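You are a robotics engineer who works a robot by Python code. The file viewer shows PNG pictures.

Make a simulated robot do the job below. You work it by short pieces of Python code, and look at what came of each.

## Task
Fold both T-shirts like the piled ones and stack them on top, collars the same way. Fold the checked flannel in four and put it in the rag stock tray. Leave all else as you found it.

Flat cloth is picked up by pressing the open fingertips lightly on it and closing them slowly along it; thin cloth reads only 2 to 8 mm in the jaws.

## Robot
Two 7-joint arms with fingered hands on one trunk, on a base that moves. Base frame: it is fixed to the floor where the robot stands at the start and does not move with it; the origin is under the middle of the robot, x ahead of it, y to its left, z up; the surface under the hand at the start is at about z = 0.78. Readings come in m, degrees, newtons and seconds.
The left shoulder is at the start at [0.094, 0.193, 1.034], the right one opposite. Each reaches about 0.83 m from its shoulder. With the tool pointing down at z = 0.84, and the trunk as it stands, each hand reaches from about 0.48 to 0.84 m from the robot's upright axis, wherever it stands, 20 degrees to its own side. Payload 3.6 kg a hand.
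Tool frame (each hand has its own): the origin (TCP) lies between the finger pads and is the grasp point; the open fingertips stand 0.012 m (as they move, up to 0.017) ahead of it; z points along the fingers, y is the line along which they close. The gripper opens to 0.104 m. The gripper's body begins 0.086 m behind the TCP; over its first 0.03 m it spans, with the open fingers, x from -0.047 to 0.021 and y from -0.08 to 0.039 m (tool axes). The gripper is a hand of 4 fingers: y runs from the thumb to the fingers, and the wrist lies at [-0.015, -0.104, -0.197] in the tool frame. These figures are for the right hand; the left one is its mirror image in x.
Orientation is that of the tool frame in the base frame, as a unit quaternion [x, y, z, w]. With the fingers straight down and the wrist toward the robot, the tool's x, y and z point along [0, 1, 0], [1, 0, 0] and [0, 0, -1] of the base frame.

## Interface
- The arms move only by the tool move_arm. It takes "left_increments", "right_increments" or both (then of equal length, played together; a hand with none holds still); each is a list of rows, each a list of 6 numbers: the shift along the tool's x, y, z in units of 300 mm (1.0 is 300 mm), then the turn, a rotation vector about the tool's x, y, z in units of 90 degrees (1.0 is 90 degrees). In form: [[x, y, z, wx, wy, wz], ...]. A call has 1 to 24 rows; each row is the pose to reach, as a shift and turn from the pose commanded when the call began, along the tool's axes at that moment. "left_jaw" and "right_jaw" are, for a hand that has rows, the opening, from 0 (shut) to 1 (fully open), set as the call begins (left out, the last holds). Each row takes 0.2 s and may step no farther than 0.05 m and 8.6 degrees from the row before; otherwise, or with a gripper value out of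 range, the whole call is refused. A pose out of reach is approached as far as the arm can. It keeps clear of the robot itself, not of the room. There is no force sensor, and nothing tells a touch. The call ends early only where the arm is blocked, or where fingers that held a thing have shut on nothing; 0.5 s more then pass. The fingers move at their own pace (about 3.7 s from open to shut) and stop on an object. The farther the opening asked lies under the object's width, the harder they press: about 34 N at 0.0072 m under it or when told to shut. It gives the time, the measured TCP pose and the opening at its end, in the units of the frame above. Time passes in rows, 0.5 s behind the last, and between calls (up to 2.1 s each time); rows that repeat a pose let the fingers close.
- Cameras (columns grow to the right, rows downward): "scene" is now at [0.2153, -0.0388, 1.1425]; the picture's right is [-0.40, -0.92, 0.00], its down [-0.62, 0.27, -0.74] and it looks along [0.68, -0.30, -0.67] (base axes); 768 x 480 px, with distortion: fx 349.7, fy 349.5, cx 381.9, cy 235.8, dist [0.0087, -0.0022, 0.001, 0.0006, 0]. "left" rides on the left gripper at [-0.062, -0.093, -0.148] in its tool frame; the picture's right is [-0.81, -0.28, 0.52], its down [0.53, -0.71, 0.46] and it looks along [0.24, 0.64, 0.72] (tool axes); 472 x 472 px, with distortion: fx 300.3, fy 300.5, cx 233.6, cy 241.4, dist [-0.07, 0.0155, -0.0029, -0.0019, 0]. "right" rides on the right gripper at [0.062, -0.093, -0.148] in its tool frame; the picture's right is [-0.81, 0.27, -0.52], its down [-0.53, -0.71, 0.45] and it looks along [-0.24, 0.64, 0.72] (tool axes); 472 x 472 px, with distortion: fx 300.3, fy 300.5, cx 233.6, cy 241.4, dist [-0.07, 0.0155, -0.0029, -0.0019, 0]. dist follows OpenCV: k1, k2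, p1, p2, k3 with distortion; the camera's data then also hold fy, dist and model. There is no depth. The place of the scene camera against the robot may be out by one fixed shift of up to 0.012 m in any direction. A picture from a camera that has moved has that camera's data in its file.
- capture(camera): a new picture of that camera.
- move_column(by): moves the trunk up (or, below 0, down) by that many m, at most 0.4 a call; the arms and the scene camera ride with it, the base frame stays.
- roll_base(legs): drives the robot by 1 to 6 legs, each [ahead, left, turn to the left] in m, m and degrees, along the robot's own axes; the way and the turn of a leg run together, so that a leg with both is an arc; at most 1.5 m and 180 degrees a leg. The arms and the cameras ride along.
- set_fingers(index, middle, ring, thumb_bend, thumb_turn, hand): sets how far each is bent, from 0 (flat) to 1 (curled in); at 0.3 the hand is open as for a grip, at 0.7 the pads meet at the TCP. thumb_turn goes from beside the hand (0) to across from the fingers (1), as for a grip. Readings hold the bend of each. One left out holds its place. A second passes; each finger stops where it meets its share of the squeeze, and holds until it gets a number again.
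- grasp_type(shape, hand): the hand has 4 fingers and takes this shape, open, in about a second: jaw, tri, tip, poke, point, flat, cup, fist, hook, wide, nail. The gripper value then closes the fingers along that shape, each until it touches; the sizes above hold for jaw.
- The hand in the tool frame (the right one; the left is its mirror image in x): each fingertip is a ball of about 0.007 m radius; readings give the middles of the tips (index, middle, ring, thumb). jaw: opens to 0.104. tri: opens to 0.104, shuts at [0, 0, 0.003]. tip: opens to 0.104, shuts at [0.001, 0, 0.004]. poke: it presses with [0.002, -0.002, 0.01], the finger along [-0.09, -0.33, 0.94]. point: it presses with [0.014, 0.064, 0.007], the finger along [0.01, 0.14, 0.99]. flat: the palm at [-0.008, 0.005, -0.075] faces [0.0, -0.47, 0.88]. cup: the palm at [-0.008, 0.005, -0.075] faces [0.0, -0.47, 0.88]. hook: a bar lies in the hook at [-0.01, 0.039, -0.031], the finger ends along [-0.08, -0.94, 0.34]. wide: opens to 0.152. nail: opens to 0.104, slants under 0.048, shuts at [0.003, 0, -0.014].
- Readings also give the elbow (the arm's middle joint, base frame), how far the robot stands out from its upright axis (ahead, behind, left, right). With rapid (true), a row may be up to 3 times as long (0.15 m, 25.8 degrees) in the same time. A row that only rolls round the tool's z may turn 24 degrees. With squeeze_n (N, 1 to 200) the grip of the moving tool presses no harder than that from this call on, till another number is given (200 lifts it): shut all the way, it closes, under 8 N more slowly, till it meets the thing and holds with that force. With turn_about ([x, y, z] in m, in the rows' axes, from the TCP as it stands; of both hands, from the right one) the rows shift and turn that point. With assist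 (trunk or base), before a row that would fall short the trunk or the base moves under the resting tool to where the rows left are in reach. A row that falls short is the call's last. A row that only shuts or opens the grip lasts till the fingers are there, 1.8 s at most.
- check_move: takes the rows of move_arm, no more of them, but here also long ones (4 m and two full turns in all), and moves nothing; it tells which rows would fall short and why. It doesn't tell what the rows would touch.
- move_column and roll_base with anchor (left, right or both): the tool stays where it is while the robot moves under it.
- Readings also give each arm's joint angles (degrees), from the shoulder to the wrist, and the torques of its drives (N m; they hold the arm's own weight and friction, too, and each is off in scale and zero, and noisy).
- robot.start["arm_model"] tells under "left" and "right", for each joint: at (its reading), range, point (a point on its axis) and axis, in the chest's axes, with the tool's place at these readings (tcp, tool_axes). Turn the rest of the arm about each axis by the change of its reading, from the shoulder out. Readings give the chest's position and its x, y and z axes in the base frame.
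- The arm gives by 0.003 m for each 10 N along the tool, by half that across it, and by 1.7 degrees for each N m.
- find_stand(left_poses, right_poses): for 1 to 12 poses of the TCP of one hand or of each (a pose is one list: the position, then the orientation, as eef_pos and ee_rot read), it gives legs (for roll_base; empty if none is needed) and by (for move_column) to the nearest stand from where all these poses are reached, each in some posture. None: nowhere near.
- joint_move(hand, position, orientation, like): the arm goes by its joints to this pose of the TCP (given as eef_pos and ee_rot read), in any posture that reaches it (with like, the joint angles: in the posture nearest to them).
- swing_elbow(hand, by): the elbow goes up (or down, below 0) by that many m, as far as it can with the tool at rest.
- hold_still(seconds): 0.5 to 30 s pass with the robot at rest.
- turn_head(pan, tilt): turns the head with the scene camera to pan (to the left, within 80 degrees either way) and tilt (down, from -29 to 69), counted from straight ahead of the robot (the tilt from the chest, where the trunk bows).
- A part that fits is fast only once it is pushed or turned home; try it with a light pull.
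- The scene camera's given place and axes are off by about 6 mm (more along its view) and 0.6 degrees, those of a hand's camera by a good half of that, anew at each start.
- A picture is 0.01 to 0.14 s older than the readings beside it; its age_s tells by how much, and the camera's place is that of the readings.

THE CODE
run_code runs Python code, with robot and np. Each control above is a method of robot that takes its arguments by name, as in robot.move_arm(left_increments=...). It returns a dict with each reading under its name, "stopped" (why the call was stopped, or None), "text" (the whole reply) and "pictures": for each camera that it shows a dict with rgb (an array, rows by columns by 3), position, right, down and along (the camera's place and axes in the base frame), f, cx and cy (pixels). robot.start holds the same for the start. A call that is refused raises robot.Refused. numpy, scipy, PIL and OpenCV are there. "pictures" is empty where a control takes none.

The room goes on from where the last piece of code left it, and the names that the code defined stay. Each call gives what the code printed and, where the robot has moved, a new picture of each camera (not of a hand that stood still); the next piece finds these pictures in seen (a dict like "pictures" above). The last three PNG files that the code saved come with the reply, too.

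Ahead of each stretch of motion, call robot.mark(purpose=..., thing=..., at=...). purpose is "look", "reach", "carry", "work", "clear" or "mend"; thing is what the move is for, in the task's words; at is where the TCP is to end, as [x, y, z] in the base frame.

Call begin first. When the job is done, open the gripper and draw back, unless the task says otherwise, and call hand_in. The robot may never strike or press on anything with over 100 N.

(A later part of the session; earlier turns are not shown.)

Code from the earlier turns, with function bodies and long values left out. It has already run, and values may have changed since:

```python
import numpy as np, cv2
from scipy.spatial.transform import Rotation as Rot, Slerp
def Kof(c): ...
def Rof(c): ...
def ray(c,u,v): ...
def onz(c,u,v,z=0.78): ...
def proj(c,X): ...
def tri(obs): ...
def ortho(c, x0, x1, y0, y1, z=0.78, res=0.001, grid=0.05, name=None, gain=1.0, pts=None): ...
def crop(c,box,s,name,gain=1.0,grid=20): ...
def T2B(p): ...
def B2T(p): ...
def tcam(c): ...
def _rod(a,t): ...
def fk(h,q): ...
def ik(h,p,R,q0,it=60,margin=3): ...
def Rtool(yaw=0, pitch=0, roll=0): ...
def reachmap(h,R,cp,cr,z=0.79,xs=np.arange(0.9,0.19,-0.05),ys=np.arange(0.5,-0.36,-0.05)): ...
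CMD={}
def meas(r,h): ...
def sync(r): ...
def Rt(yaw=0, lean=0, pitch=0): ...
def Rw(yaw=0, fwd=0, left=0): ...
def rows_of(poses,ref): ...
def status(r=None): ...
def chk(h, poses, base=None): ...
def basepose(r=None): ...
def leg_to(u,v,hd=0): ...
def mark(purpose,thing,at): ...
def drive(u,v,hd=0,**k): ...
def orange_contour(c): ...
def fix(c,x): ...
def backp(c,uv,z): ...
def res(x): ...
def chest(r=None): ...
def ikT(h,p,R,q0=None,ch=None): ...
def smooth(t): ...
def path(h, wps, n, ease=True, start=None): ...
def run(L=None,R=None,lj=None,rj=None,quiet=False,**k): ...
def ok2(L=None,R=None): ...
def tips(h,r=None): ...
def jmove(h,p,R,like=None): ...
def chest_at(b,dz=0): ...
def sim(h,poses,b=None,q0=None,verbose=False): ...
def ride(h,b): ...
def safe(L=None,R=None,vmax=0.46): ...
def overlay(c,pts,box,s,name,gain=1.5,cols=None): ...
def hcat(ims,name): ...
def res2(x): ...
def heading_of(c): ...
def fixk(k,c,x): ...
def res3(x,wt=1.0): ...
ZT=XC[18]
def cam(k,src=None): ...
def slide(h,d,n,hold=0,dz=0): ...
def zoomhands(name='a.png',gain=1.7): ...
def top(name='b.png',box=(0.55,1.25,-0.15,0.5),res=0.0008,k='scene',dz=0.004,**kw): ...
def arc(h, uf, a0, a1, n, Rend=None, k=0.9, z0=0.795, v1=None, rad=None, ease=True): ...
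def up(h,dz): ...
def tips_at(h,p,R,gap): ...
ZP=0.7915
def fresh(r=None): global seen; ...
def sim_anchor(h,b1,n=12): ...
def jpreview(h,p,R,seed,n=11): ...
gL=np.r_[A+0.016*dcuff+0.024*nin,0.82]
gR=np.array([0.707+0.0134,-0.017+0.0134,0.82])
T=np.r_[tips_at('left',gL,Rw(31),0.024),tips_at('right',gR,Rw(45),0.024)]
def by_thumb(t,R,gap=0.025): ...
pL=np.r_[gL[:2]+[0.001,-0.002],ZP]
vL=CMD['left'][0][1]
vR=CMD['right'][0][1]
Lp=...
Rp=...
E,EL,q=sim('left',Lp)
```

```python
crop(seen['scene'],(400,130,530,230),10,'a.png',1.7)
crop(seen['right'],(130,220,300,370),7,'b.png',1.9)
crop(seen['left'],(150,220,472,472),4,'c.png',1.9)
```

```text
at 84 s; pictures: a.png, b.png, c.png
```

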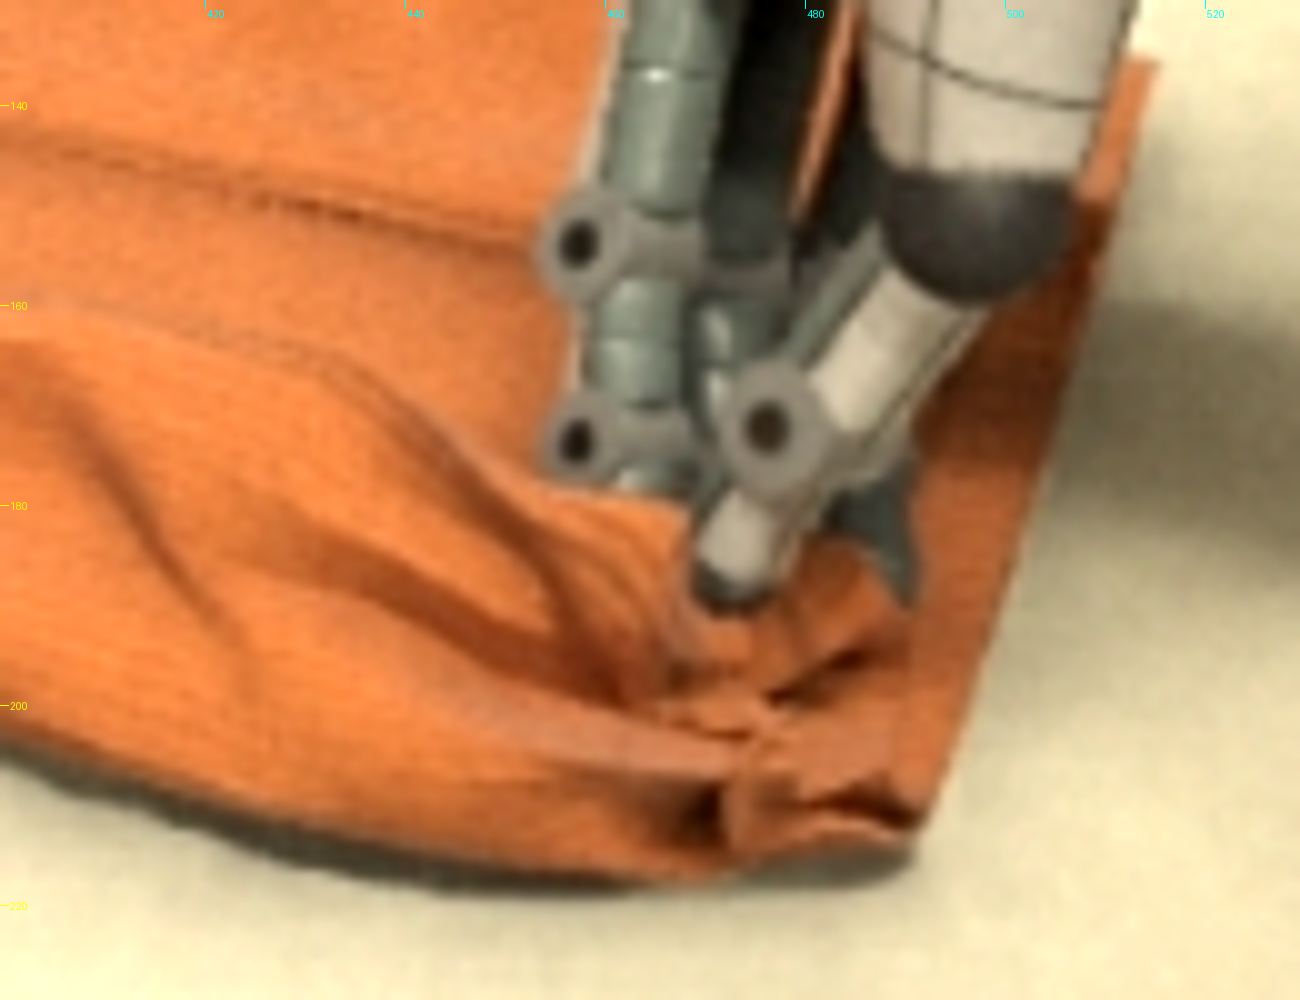

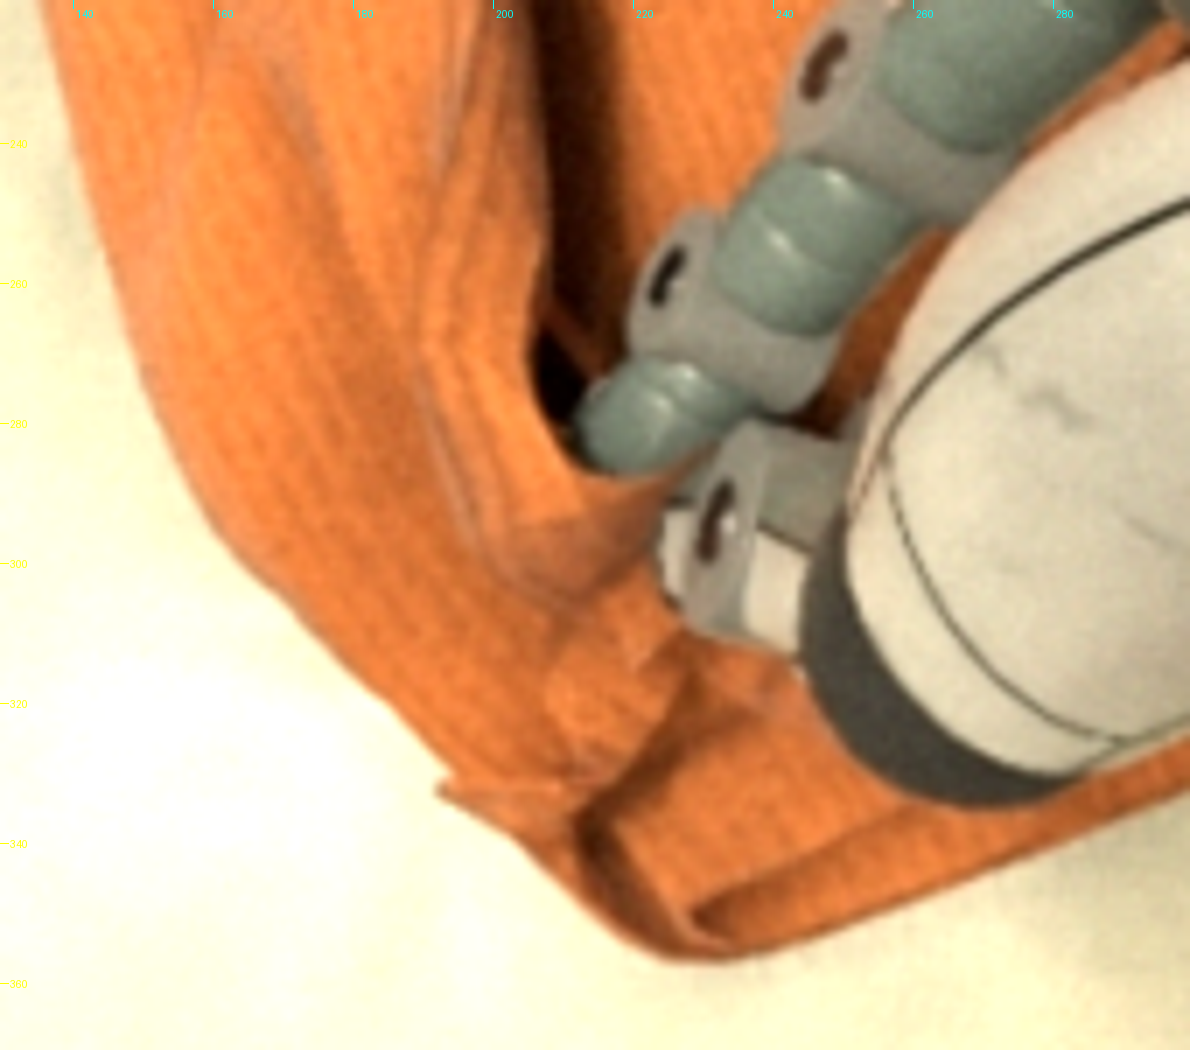

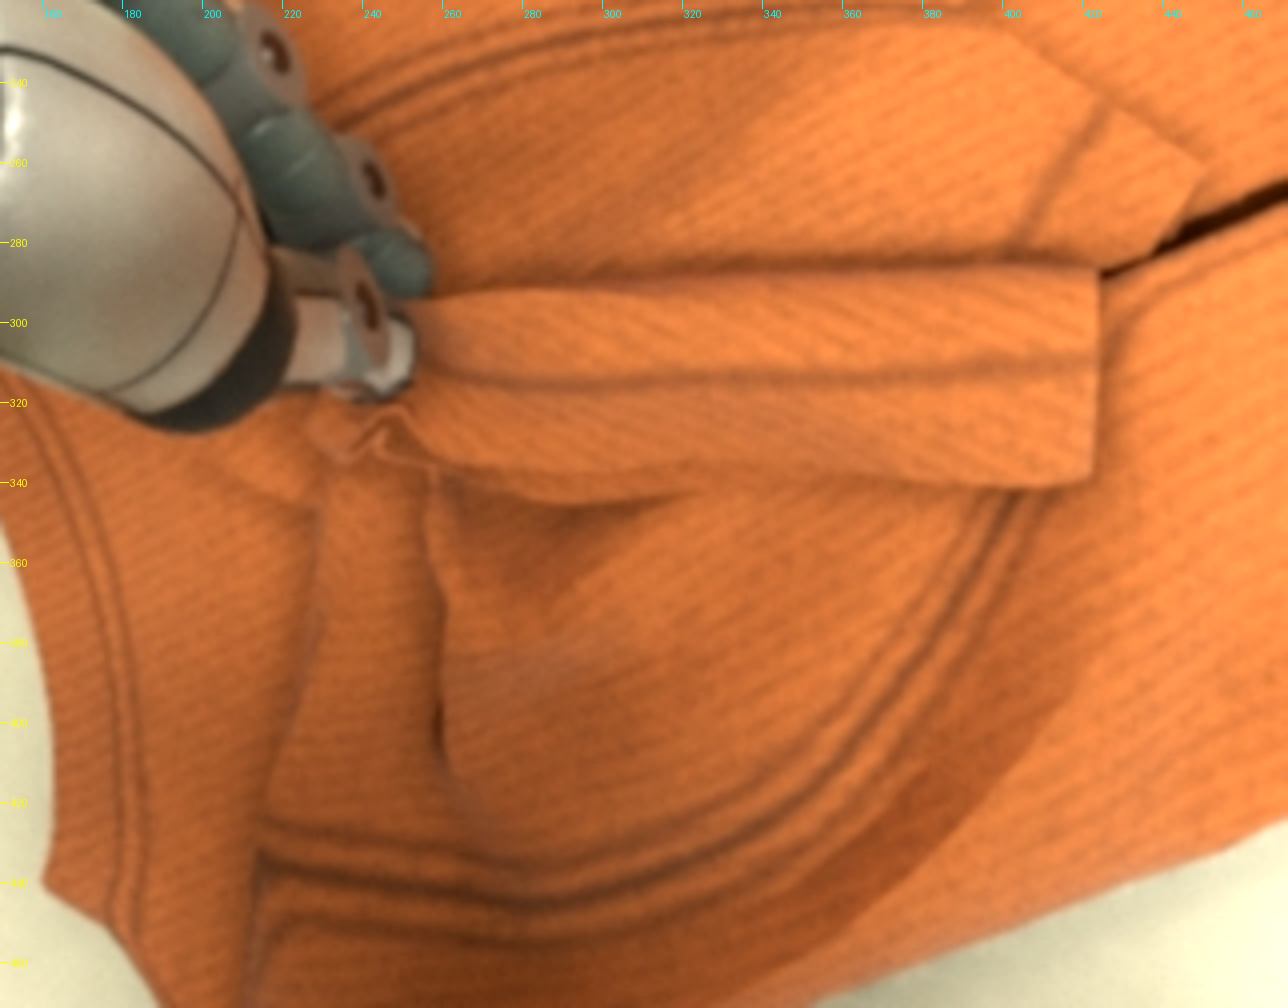

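```python
g=0.016
Lp=path('left',[([0.868,vL,0.814],Rw(0,-17)),by_thumb([0.875,0.315,0.806],Rw(-5,-5),g),by_thumb([0.905,0.305,0.802],Rw(-10,4),g),by_thumb([0.925,0.30,0.804],Rw(-12,6),g),([0.93,0.30,0.855],Rw(-15,6))],14)
Rp=path('right',[([0.793,vR,0.811],Rw(45,-31)),by_thumb([0.80,-0.038,0.803],Rw(38,-12),g),by_thumb([0.82,-0.044,0.797],Rw(32,2),g),by_thumb([0.85,-0.048,0.796],Rw(30,6),g),([0.87,-0.04,0.85],Rw(30,4))],14)
mark("clear","orange T-shirt, let go of the near side",Lp[-1][0])
if safe(Lp,Rp): r=run(Lp,Rp,0.14,0.14)
fresh(); top('a.png',box=(0.68,1.02,-0.12,0.48),res=0.0005)
```

```text
t 87.6 stopped None base [ 0.2255 -0.0748] -0.1 chest z 1.0463
left [0.9302 0.2997 0.8552] err [ 0.0002 -0.0003  0.0002] ang 0.1 gap 0.0154 elbow [0.54 0.33 0.95] q [99.8, 45.8, -34.9, 63.4, 63.8, -68.7, -13.1]
right [ 0.8703 -0.04    0.8499] err [ 0.0003  0.     -0.0001] ang 0.2 gap 0.0148 elbow [ 0.62 -0.34  0.99] q [115.7, 19.0, -73.6, 84.9, 54.7, -68.7, 34.8]
at 88 s; pictures: scene, right, left, a.png
```

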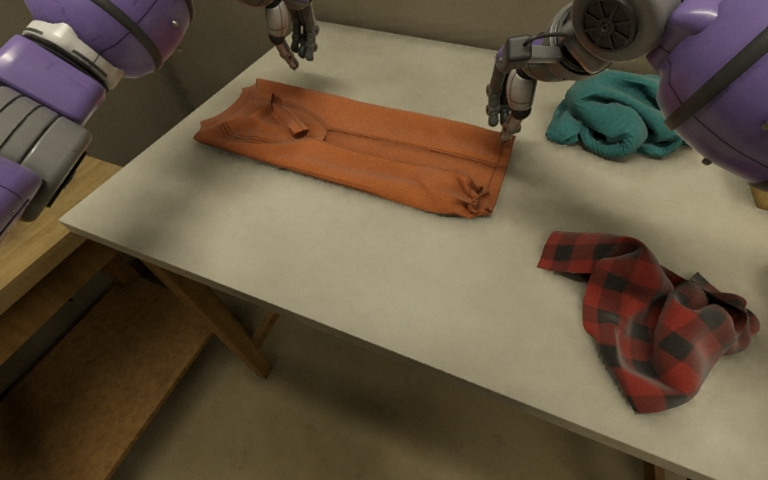

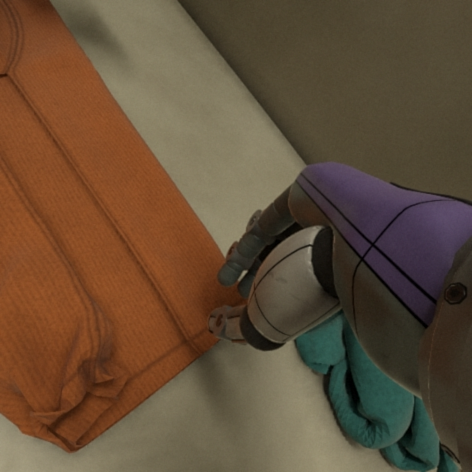

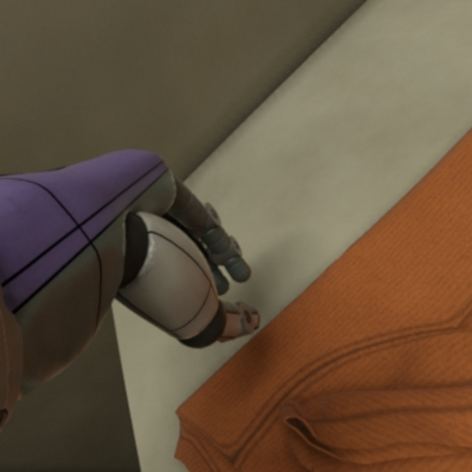

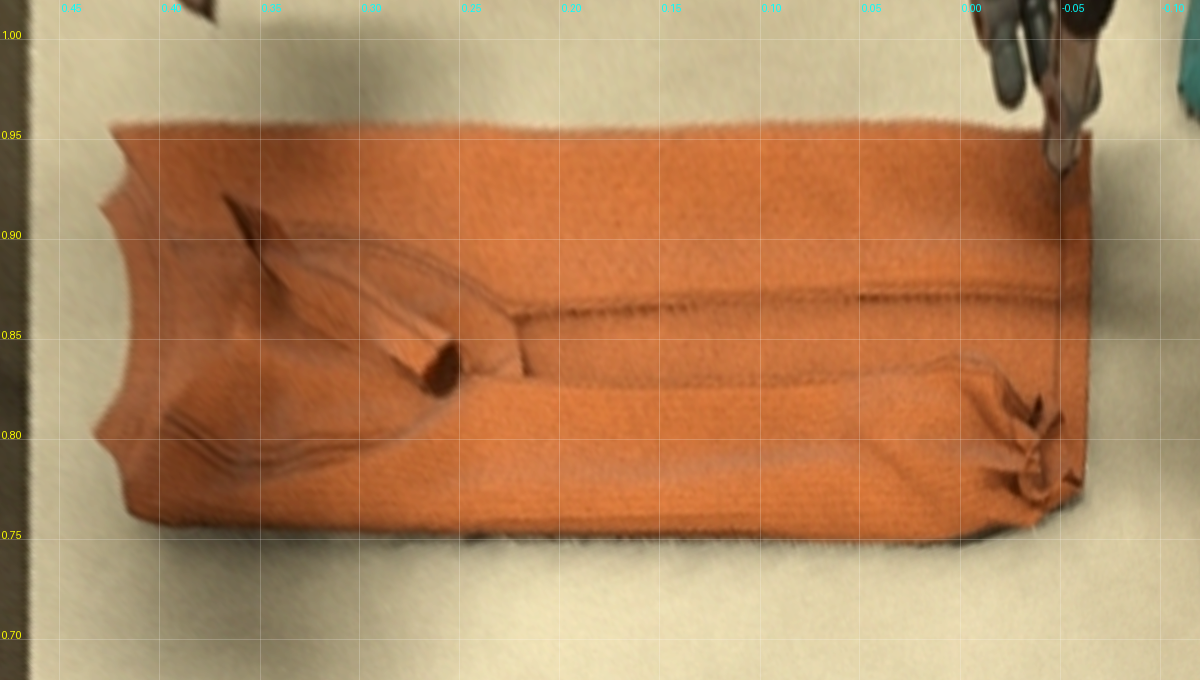

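```python
crop(seen['scene'],(420,150,520,225),12,'a.png',1.7)
crop(seen['right'],(0,300,170,460),7,'b.png',1.9)
crop(seen['scene'],(190,70,350,170),8,'c.png',1.9)
```

```text
at 88 s; pictures: a.png, b.png, c.png
```

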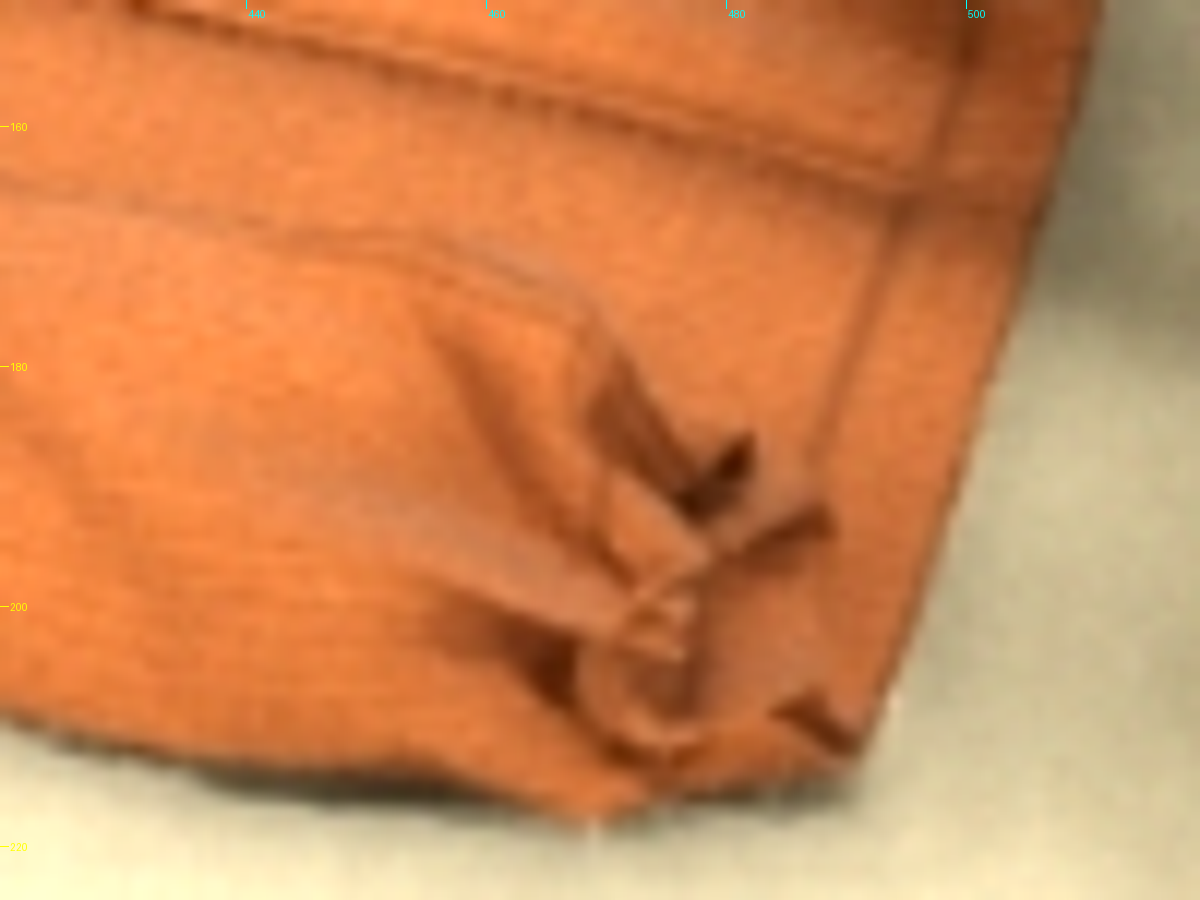

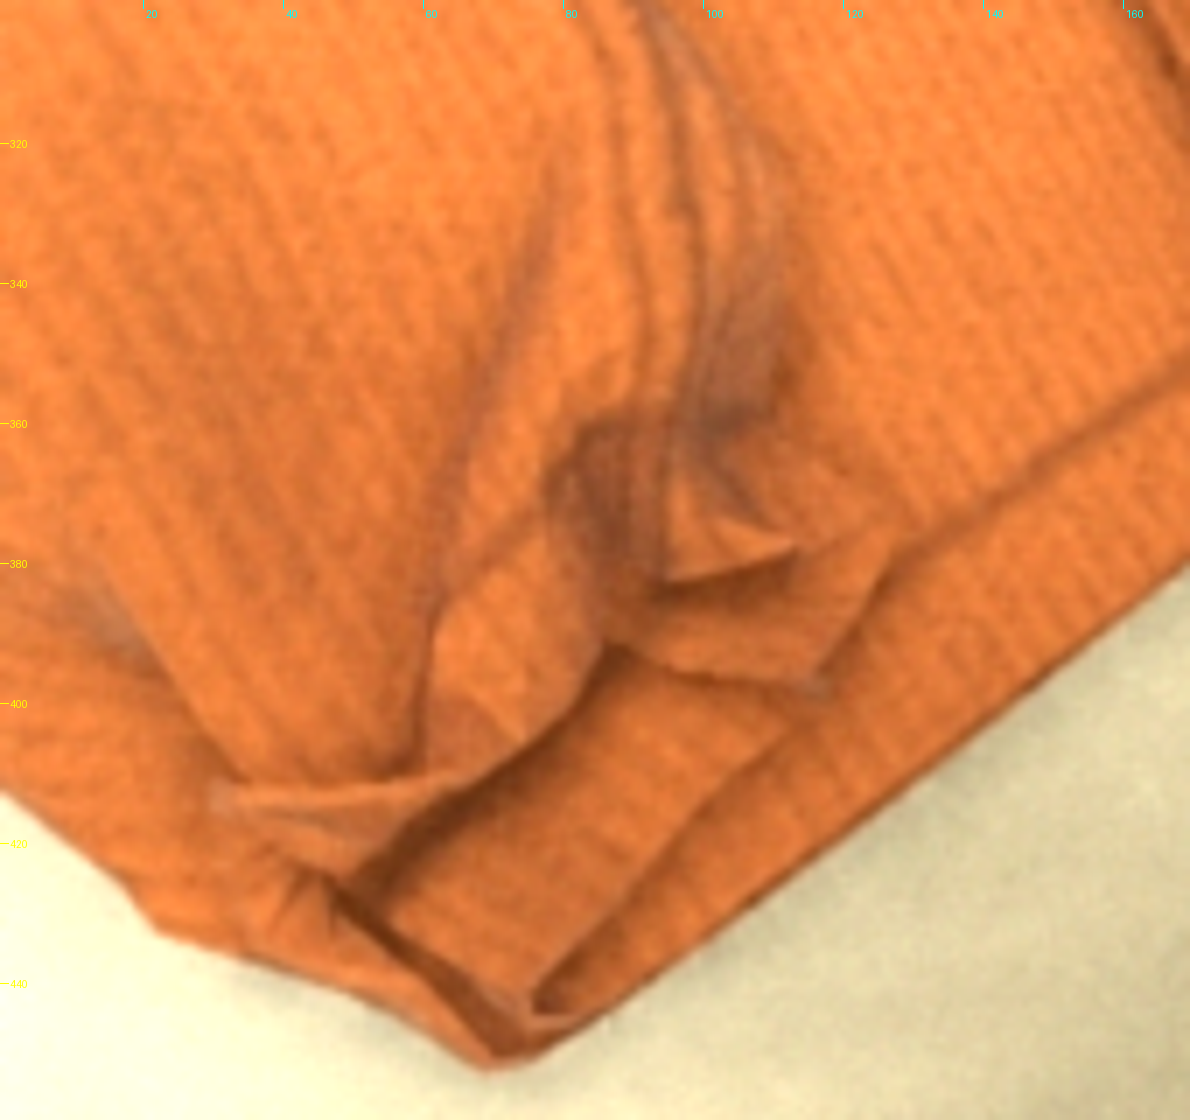

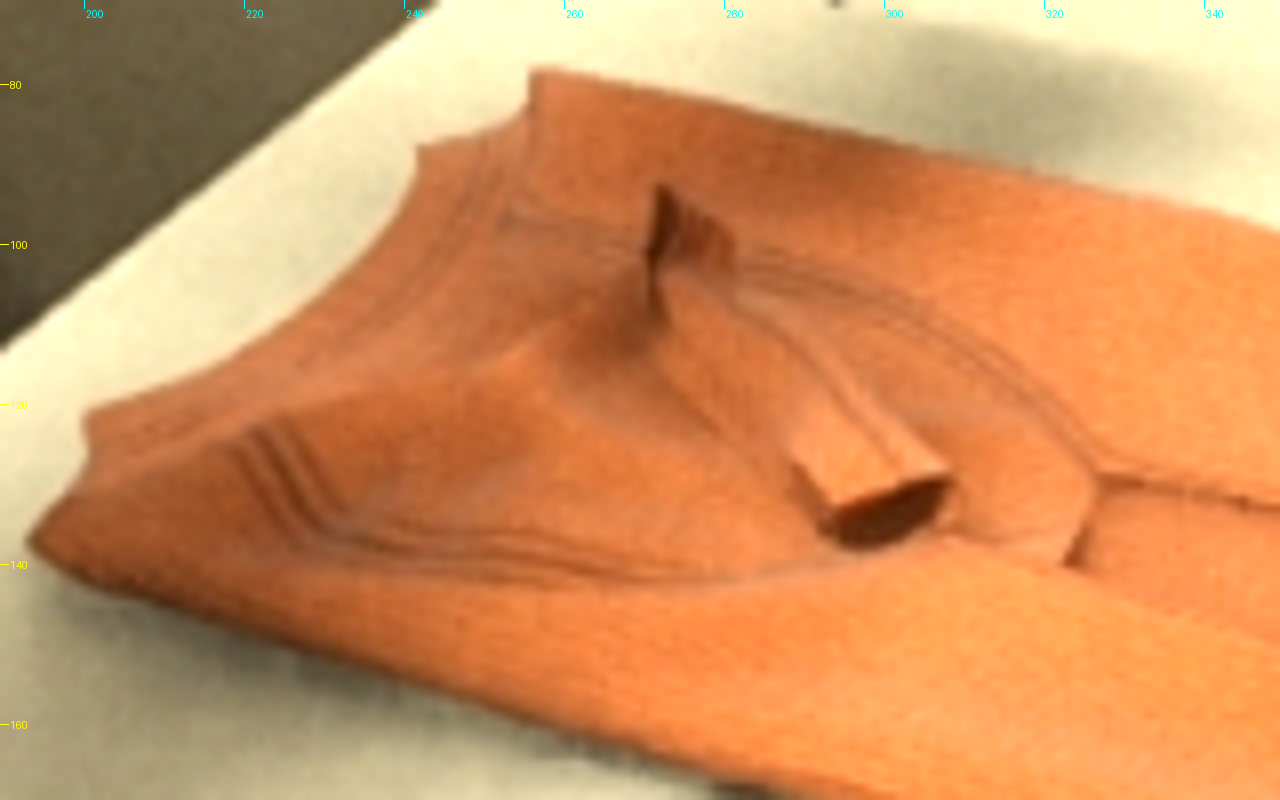

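```python
Lp=path('left',[([0.85,0.305,0.862],Rw(-20)),([0.795,0.31,0.835],Rw(-25)),([0.80,0.305,0.808],Rw(-25)),([0.85,0.283,0.8045],Rw(-25)),([0.905,0.258,0.8035],Rw(-25)),([0.925,0.26,0.81],Rw(-25)),([0.935,0.28,0.85],Rw(-35))],22)
Rp=path('right',[([0.82,0.0,0.855],Rw(60)),([0.778,0.04,0.83],Rw(88)),([0.778,0.025,0.803],Rw(90)),([0.79,-0.025,0.7985],Rw(90)),([0.812,-0.075,0.7975],Rw(90)),([0.817,-0.087,0.805],Rw(90)),([0.815,-0.075,0.85],Rw(90))],22)
mark("work","orange T-shirt, smooth the near flap",Lp[-1][0])
if safe(Lp,Rp): r=run(Lp,Rp)
fresh(); top('a.png',box=(0.68,1.02,-0.12,0.48),res=0.0005)
```

```text
t 92.5 stopped None base [ 0.2255 -0.0748] -0.1 chest z 1.0462
left [0.9345 0.2793 0.8505] err [-0.0005 -0.0007  0.0005] ang 0.2 gap 0.0154 elbow [0.58 0.28 0.99] q [111.7, 35.6, -36.3, 37.7, 71.5, -78.4, -44.0]
right [ 0.8145 -0.0747  0.8502] err [-0.0005  0.0003  0.0002] ang 0.1 gap 0.0142 elbow [ 0.61 -0.36  0.98] q [113.5, 21.7, -65.1, 72.5, 97.7, -78.1, -43.6]
at 92 s; pictures: scene, right, left, a.png
```

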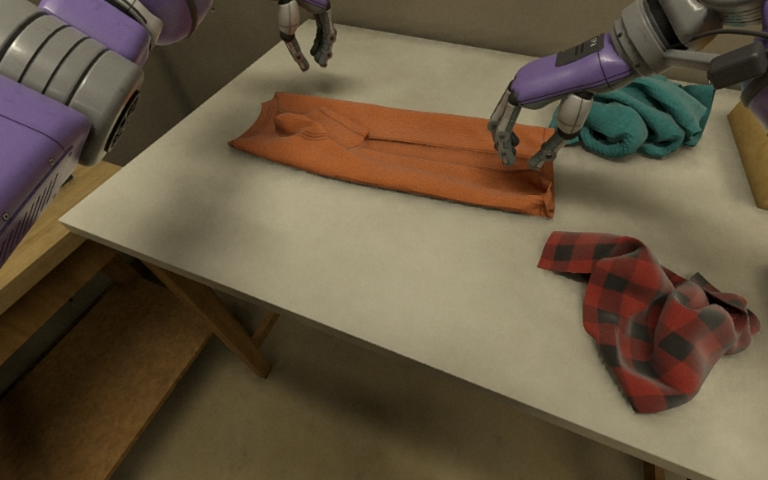

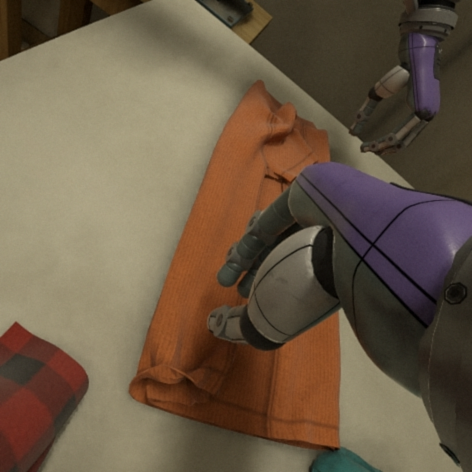

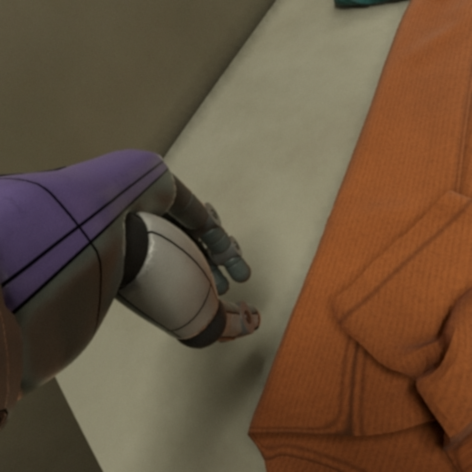

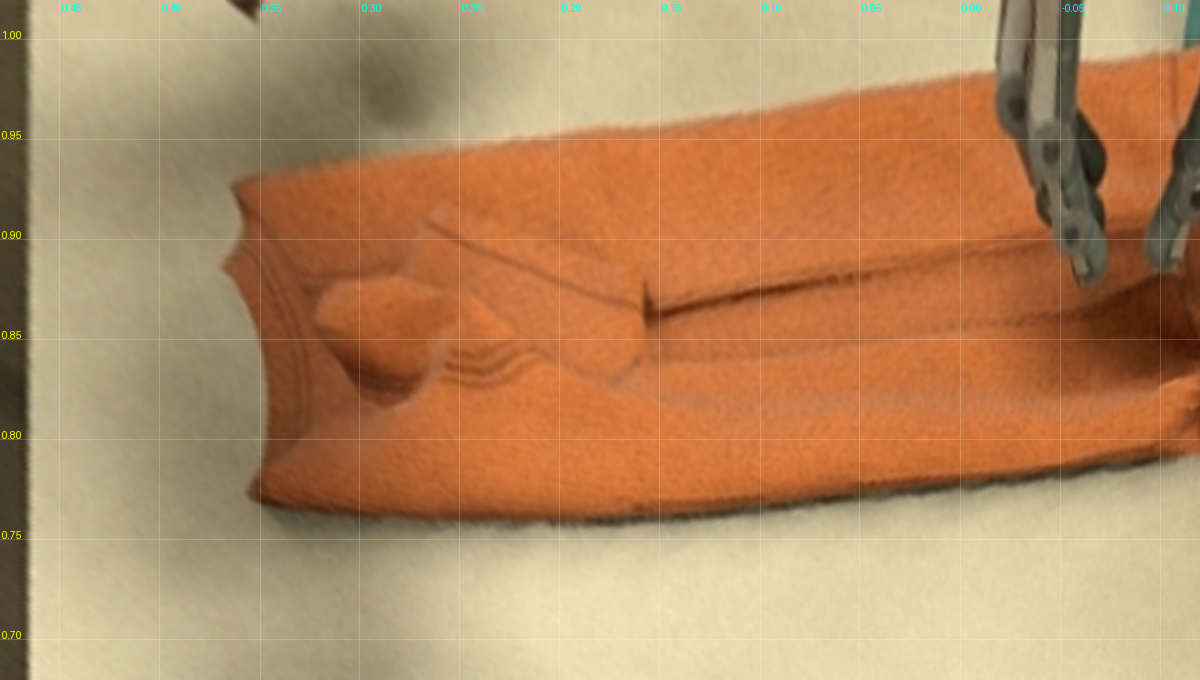

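```python
top('a.png',box=(0.68,1.06,-0.2,0.42),res=0.0005)
crop(seen['left'],(230,150,472,472),4,'b.png',1.8)
hcat([overlay(seen['right'],[],(200,60,350,220),5,None,1.8),overlay(seen['right'],[],(110,300,270,440),5,None,1.8)],'c.png')
```

```text
at 92 s; pictures: a.png, b.png, c.png
```

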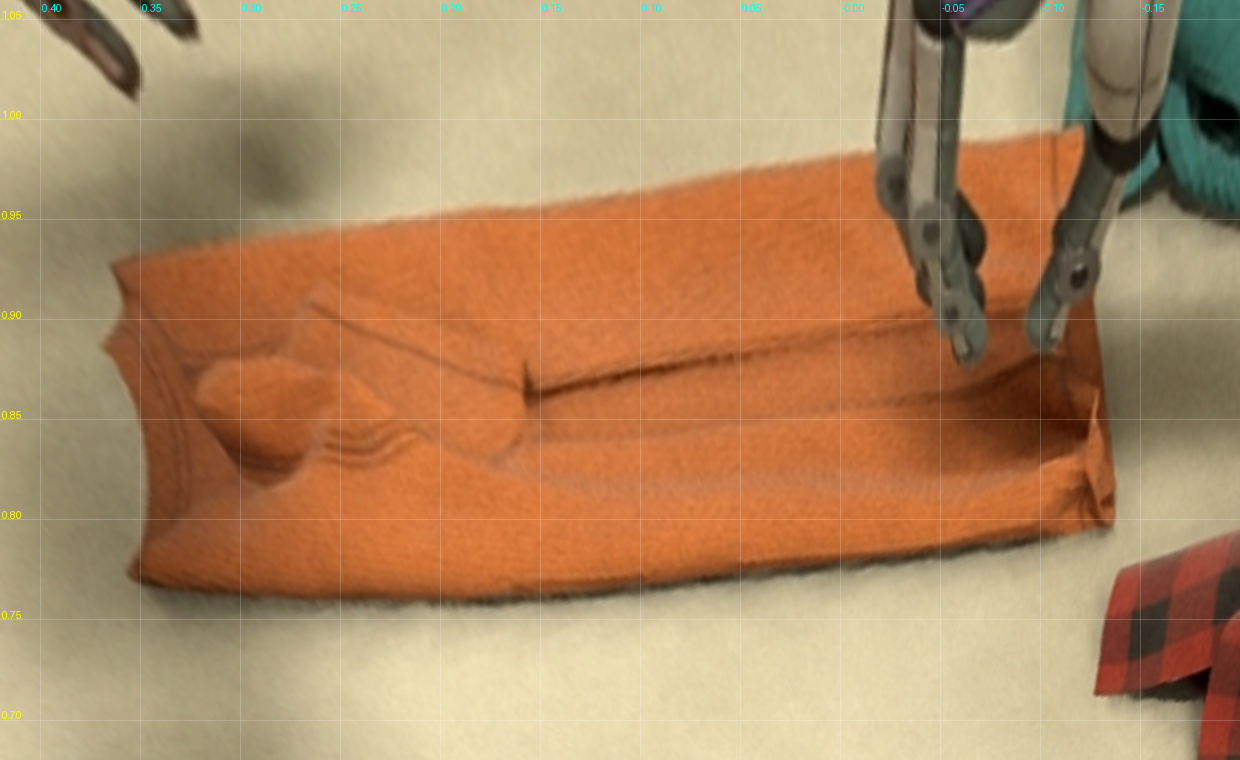

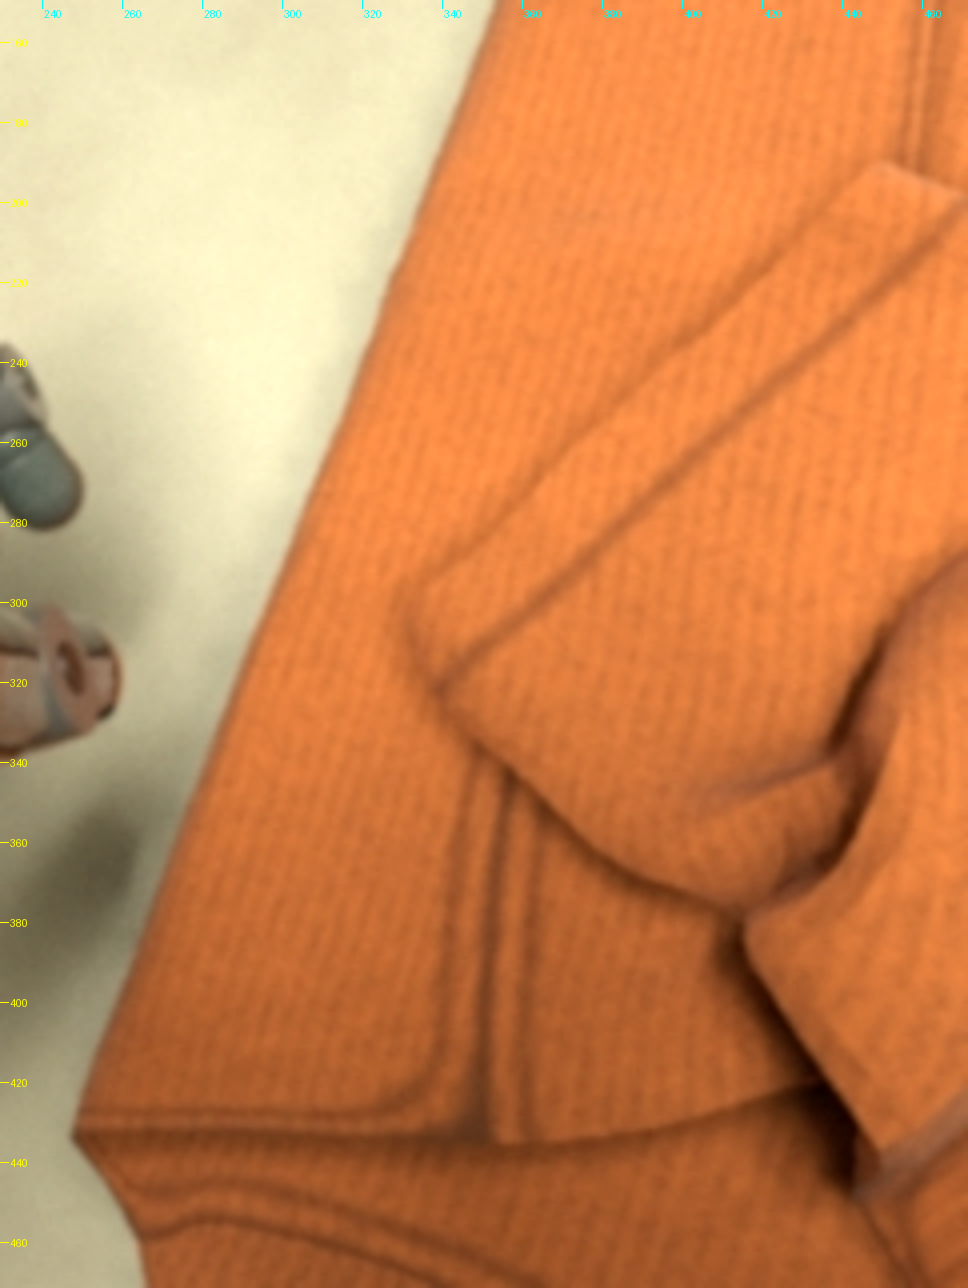

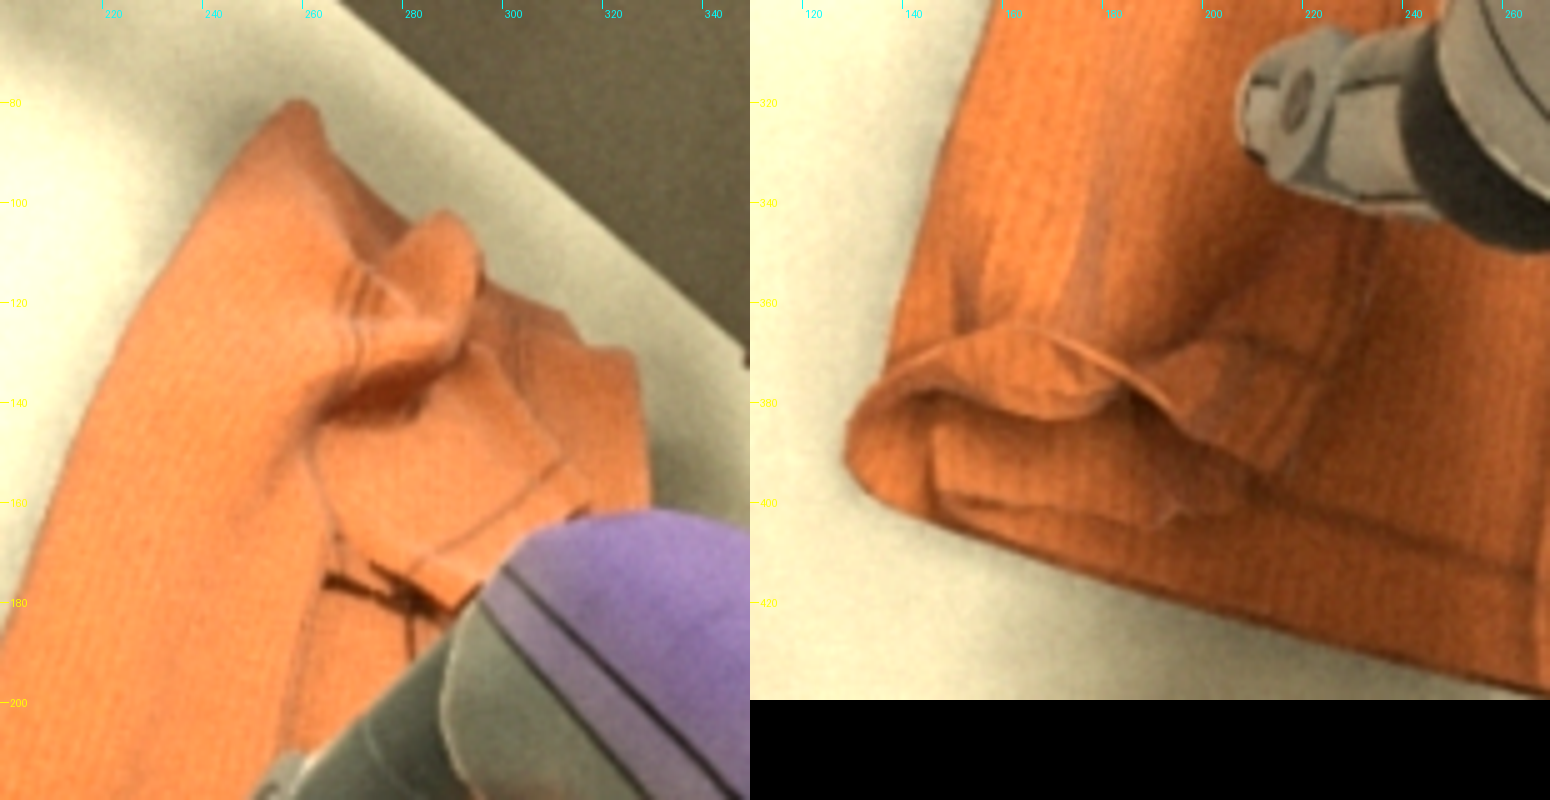

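```python
cs,cl,cr=cam('scene'),cam('left'),cam('right')
def sp(u,v,dz=0.004): return proj(cs,[u,v,ZT+dz])[0]
print(tri([(cs,*sp(0.878,0.303)),(cl,415,381),(cr,295,113)]))
print(tri([(cs,*sp(0.858,0.322)),(cl,443,448),(cr,287,102)]))
print(tri([(cs,*sp(0.868,0.25)),(cl,445,345),(cr,285,131)]))
print('neck/fold near',tri([(cs,*sp(0.773,0.356)),(cr,259,79)]))
print('far shoulder',tri([(cs,*sp(0.927,0.364)),(cl,247,433),(cr,326,130)]))
print('cuff',tri([(cs,*sp(0.915,0.262)),(cl,327,300)]))
crop(seen['scene'],(215,80,375,170),8,'a.png',1.8)
```

```text
(array([0.8361, 0.2726, 0.8165]), [0.0021, 0.0025, 0.0034])
(array([0.8183, 0.2917, 0.8145]), [0.0033, 0.0022, 0.0024])
(array([0.837 , 0.2411, 0.8011]), [0.0104, 0.008, 0.0037])
neck/fold near (array([0.7638, 0.345 , 0.7927]), [0.0002, 0.0002])
far shoulder (array([0.9097, 0.3516, 0.7962]), [0.0019, 0.0013, 0.0012])
cuff (array([0.9044, 0.2526, 0.7933]), [0.0025, 0.0025])
at 92 s; pictures: a.png
```

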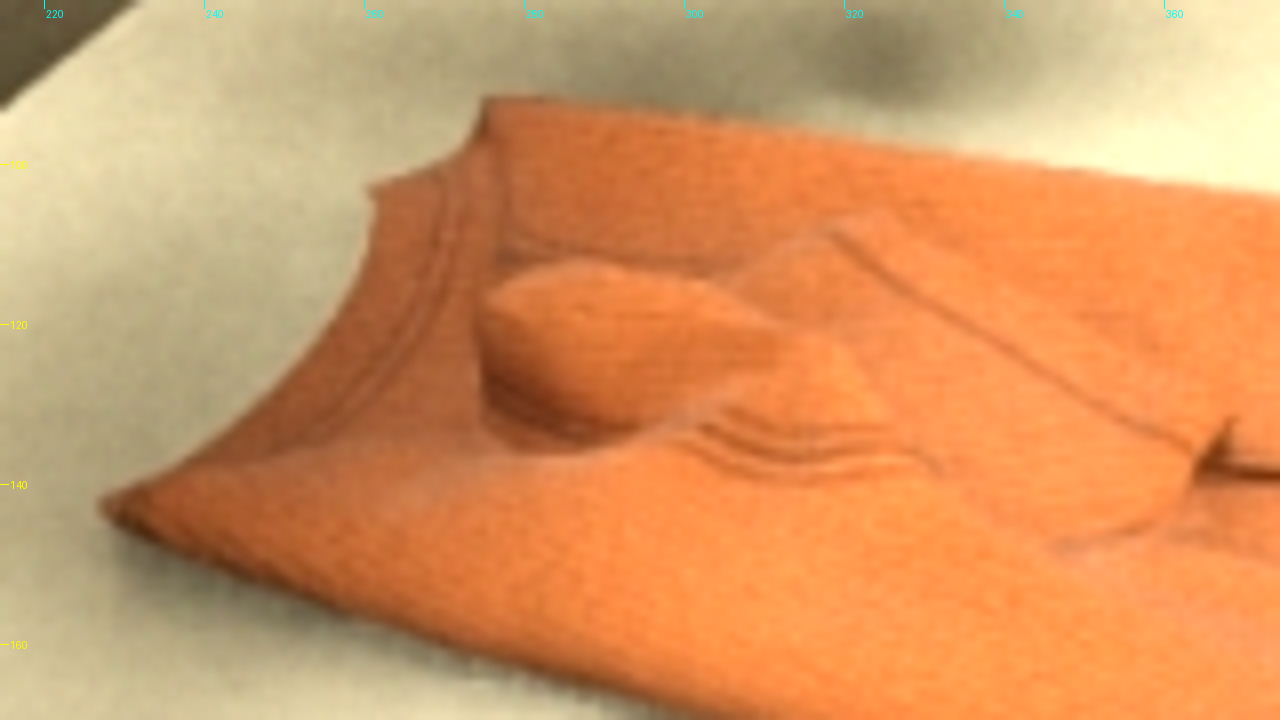

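```python
pl=np.array([0.822,0.279,0.8125])
mark("mend","orange T-shirt, loop in the near sleeve",pl)
Lp=path('left',[([0.86,0.282,0.862],Rw(0)),([0.823,0.279,0.84],Rw(15)),(pl,Rw(15))],10)
if safe(Lp):
    r=run(Lp,lj=0.36,quiet=True)
    r=run(slide('left',0,1,5),lj=0)
    Lp=path('left',[([0.805,0.285,0.835],Rw(15,5)),([0.765,0.292,0.84],Rw(12,8))],8)
    r=run(Lp)
fresh(); top('a.png',box=(0.68,1.06,-0.2,0.42),res=0.0005); crop(seen['scene'],(195,70,375,190),7,'b.png',1.8)
```

```text
t 98.5 stopped None base [ 0.2255 -0.0748] -0.1 chest z 1.0461
left [0.8217 0.2791 0.8127] err [-0.0003  0.0001  0.0002] ang 0.3 gap 0.0 elbow [0.46 0.38 0.93] q [82.2, 59.9, -35.9, 101.8, 46.8, -79.9, 42.4]
right [ 0.815  -0.075   0.8499] err [ 0.     -0.     -0.0001] ang 0.1 gap 0.0142 elbow [ 0.61 -0.36  0.98] q [113.5, 21.7, -65.1, 72.3, 97.7, -78.2, -43.7]
t 100.4 stopped None base [ 0.2255 -0.0748] -0.1 chest z 1.0458
left [0.7649 0.2919 0.8405] err [-0.0001 -0.0001  0.0005] ang 0.1 gap 0.0 elbow [0.38 0.42 0.99] q [69.2, 80.1, -30.4, 119.0, 51.4, -65.1, 52.2]
right [ 0.8149 -0.0751  0.85  ] err [-0.0001 -0.0001  0.    ] ang 0.1 gap 0.0142 elbow [ 0.61 -0.36  0.98] q [113.6, 21.7, -65.1, 72.3, 97.8, -78.2, -43.7]
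at 101 s; pictures: scene, left, a.png, b.png
```

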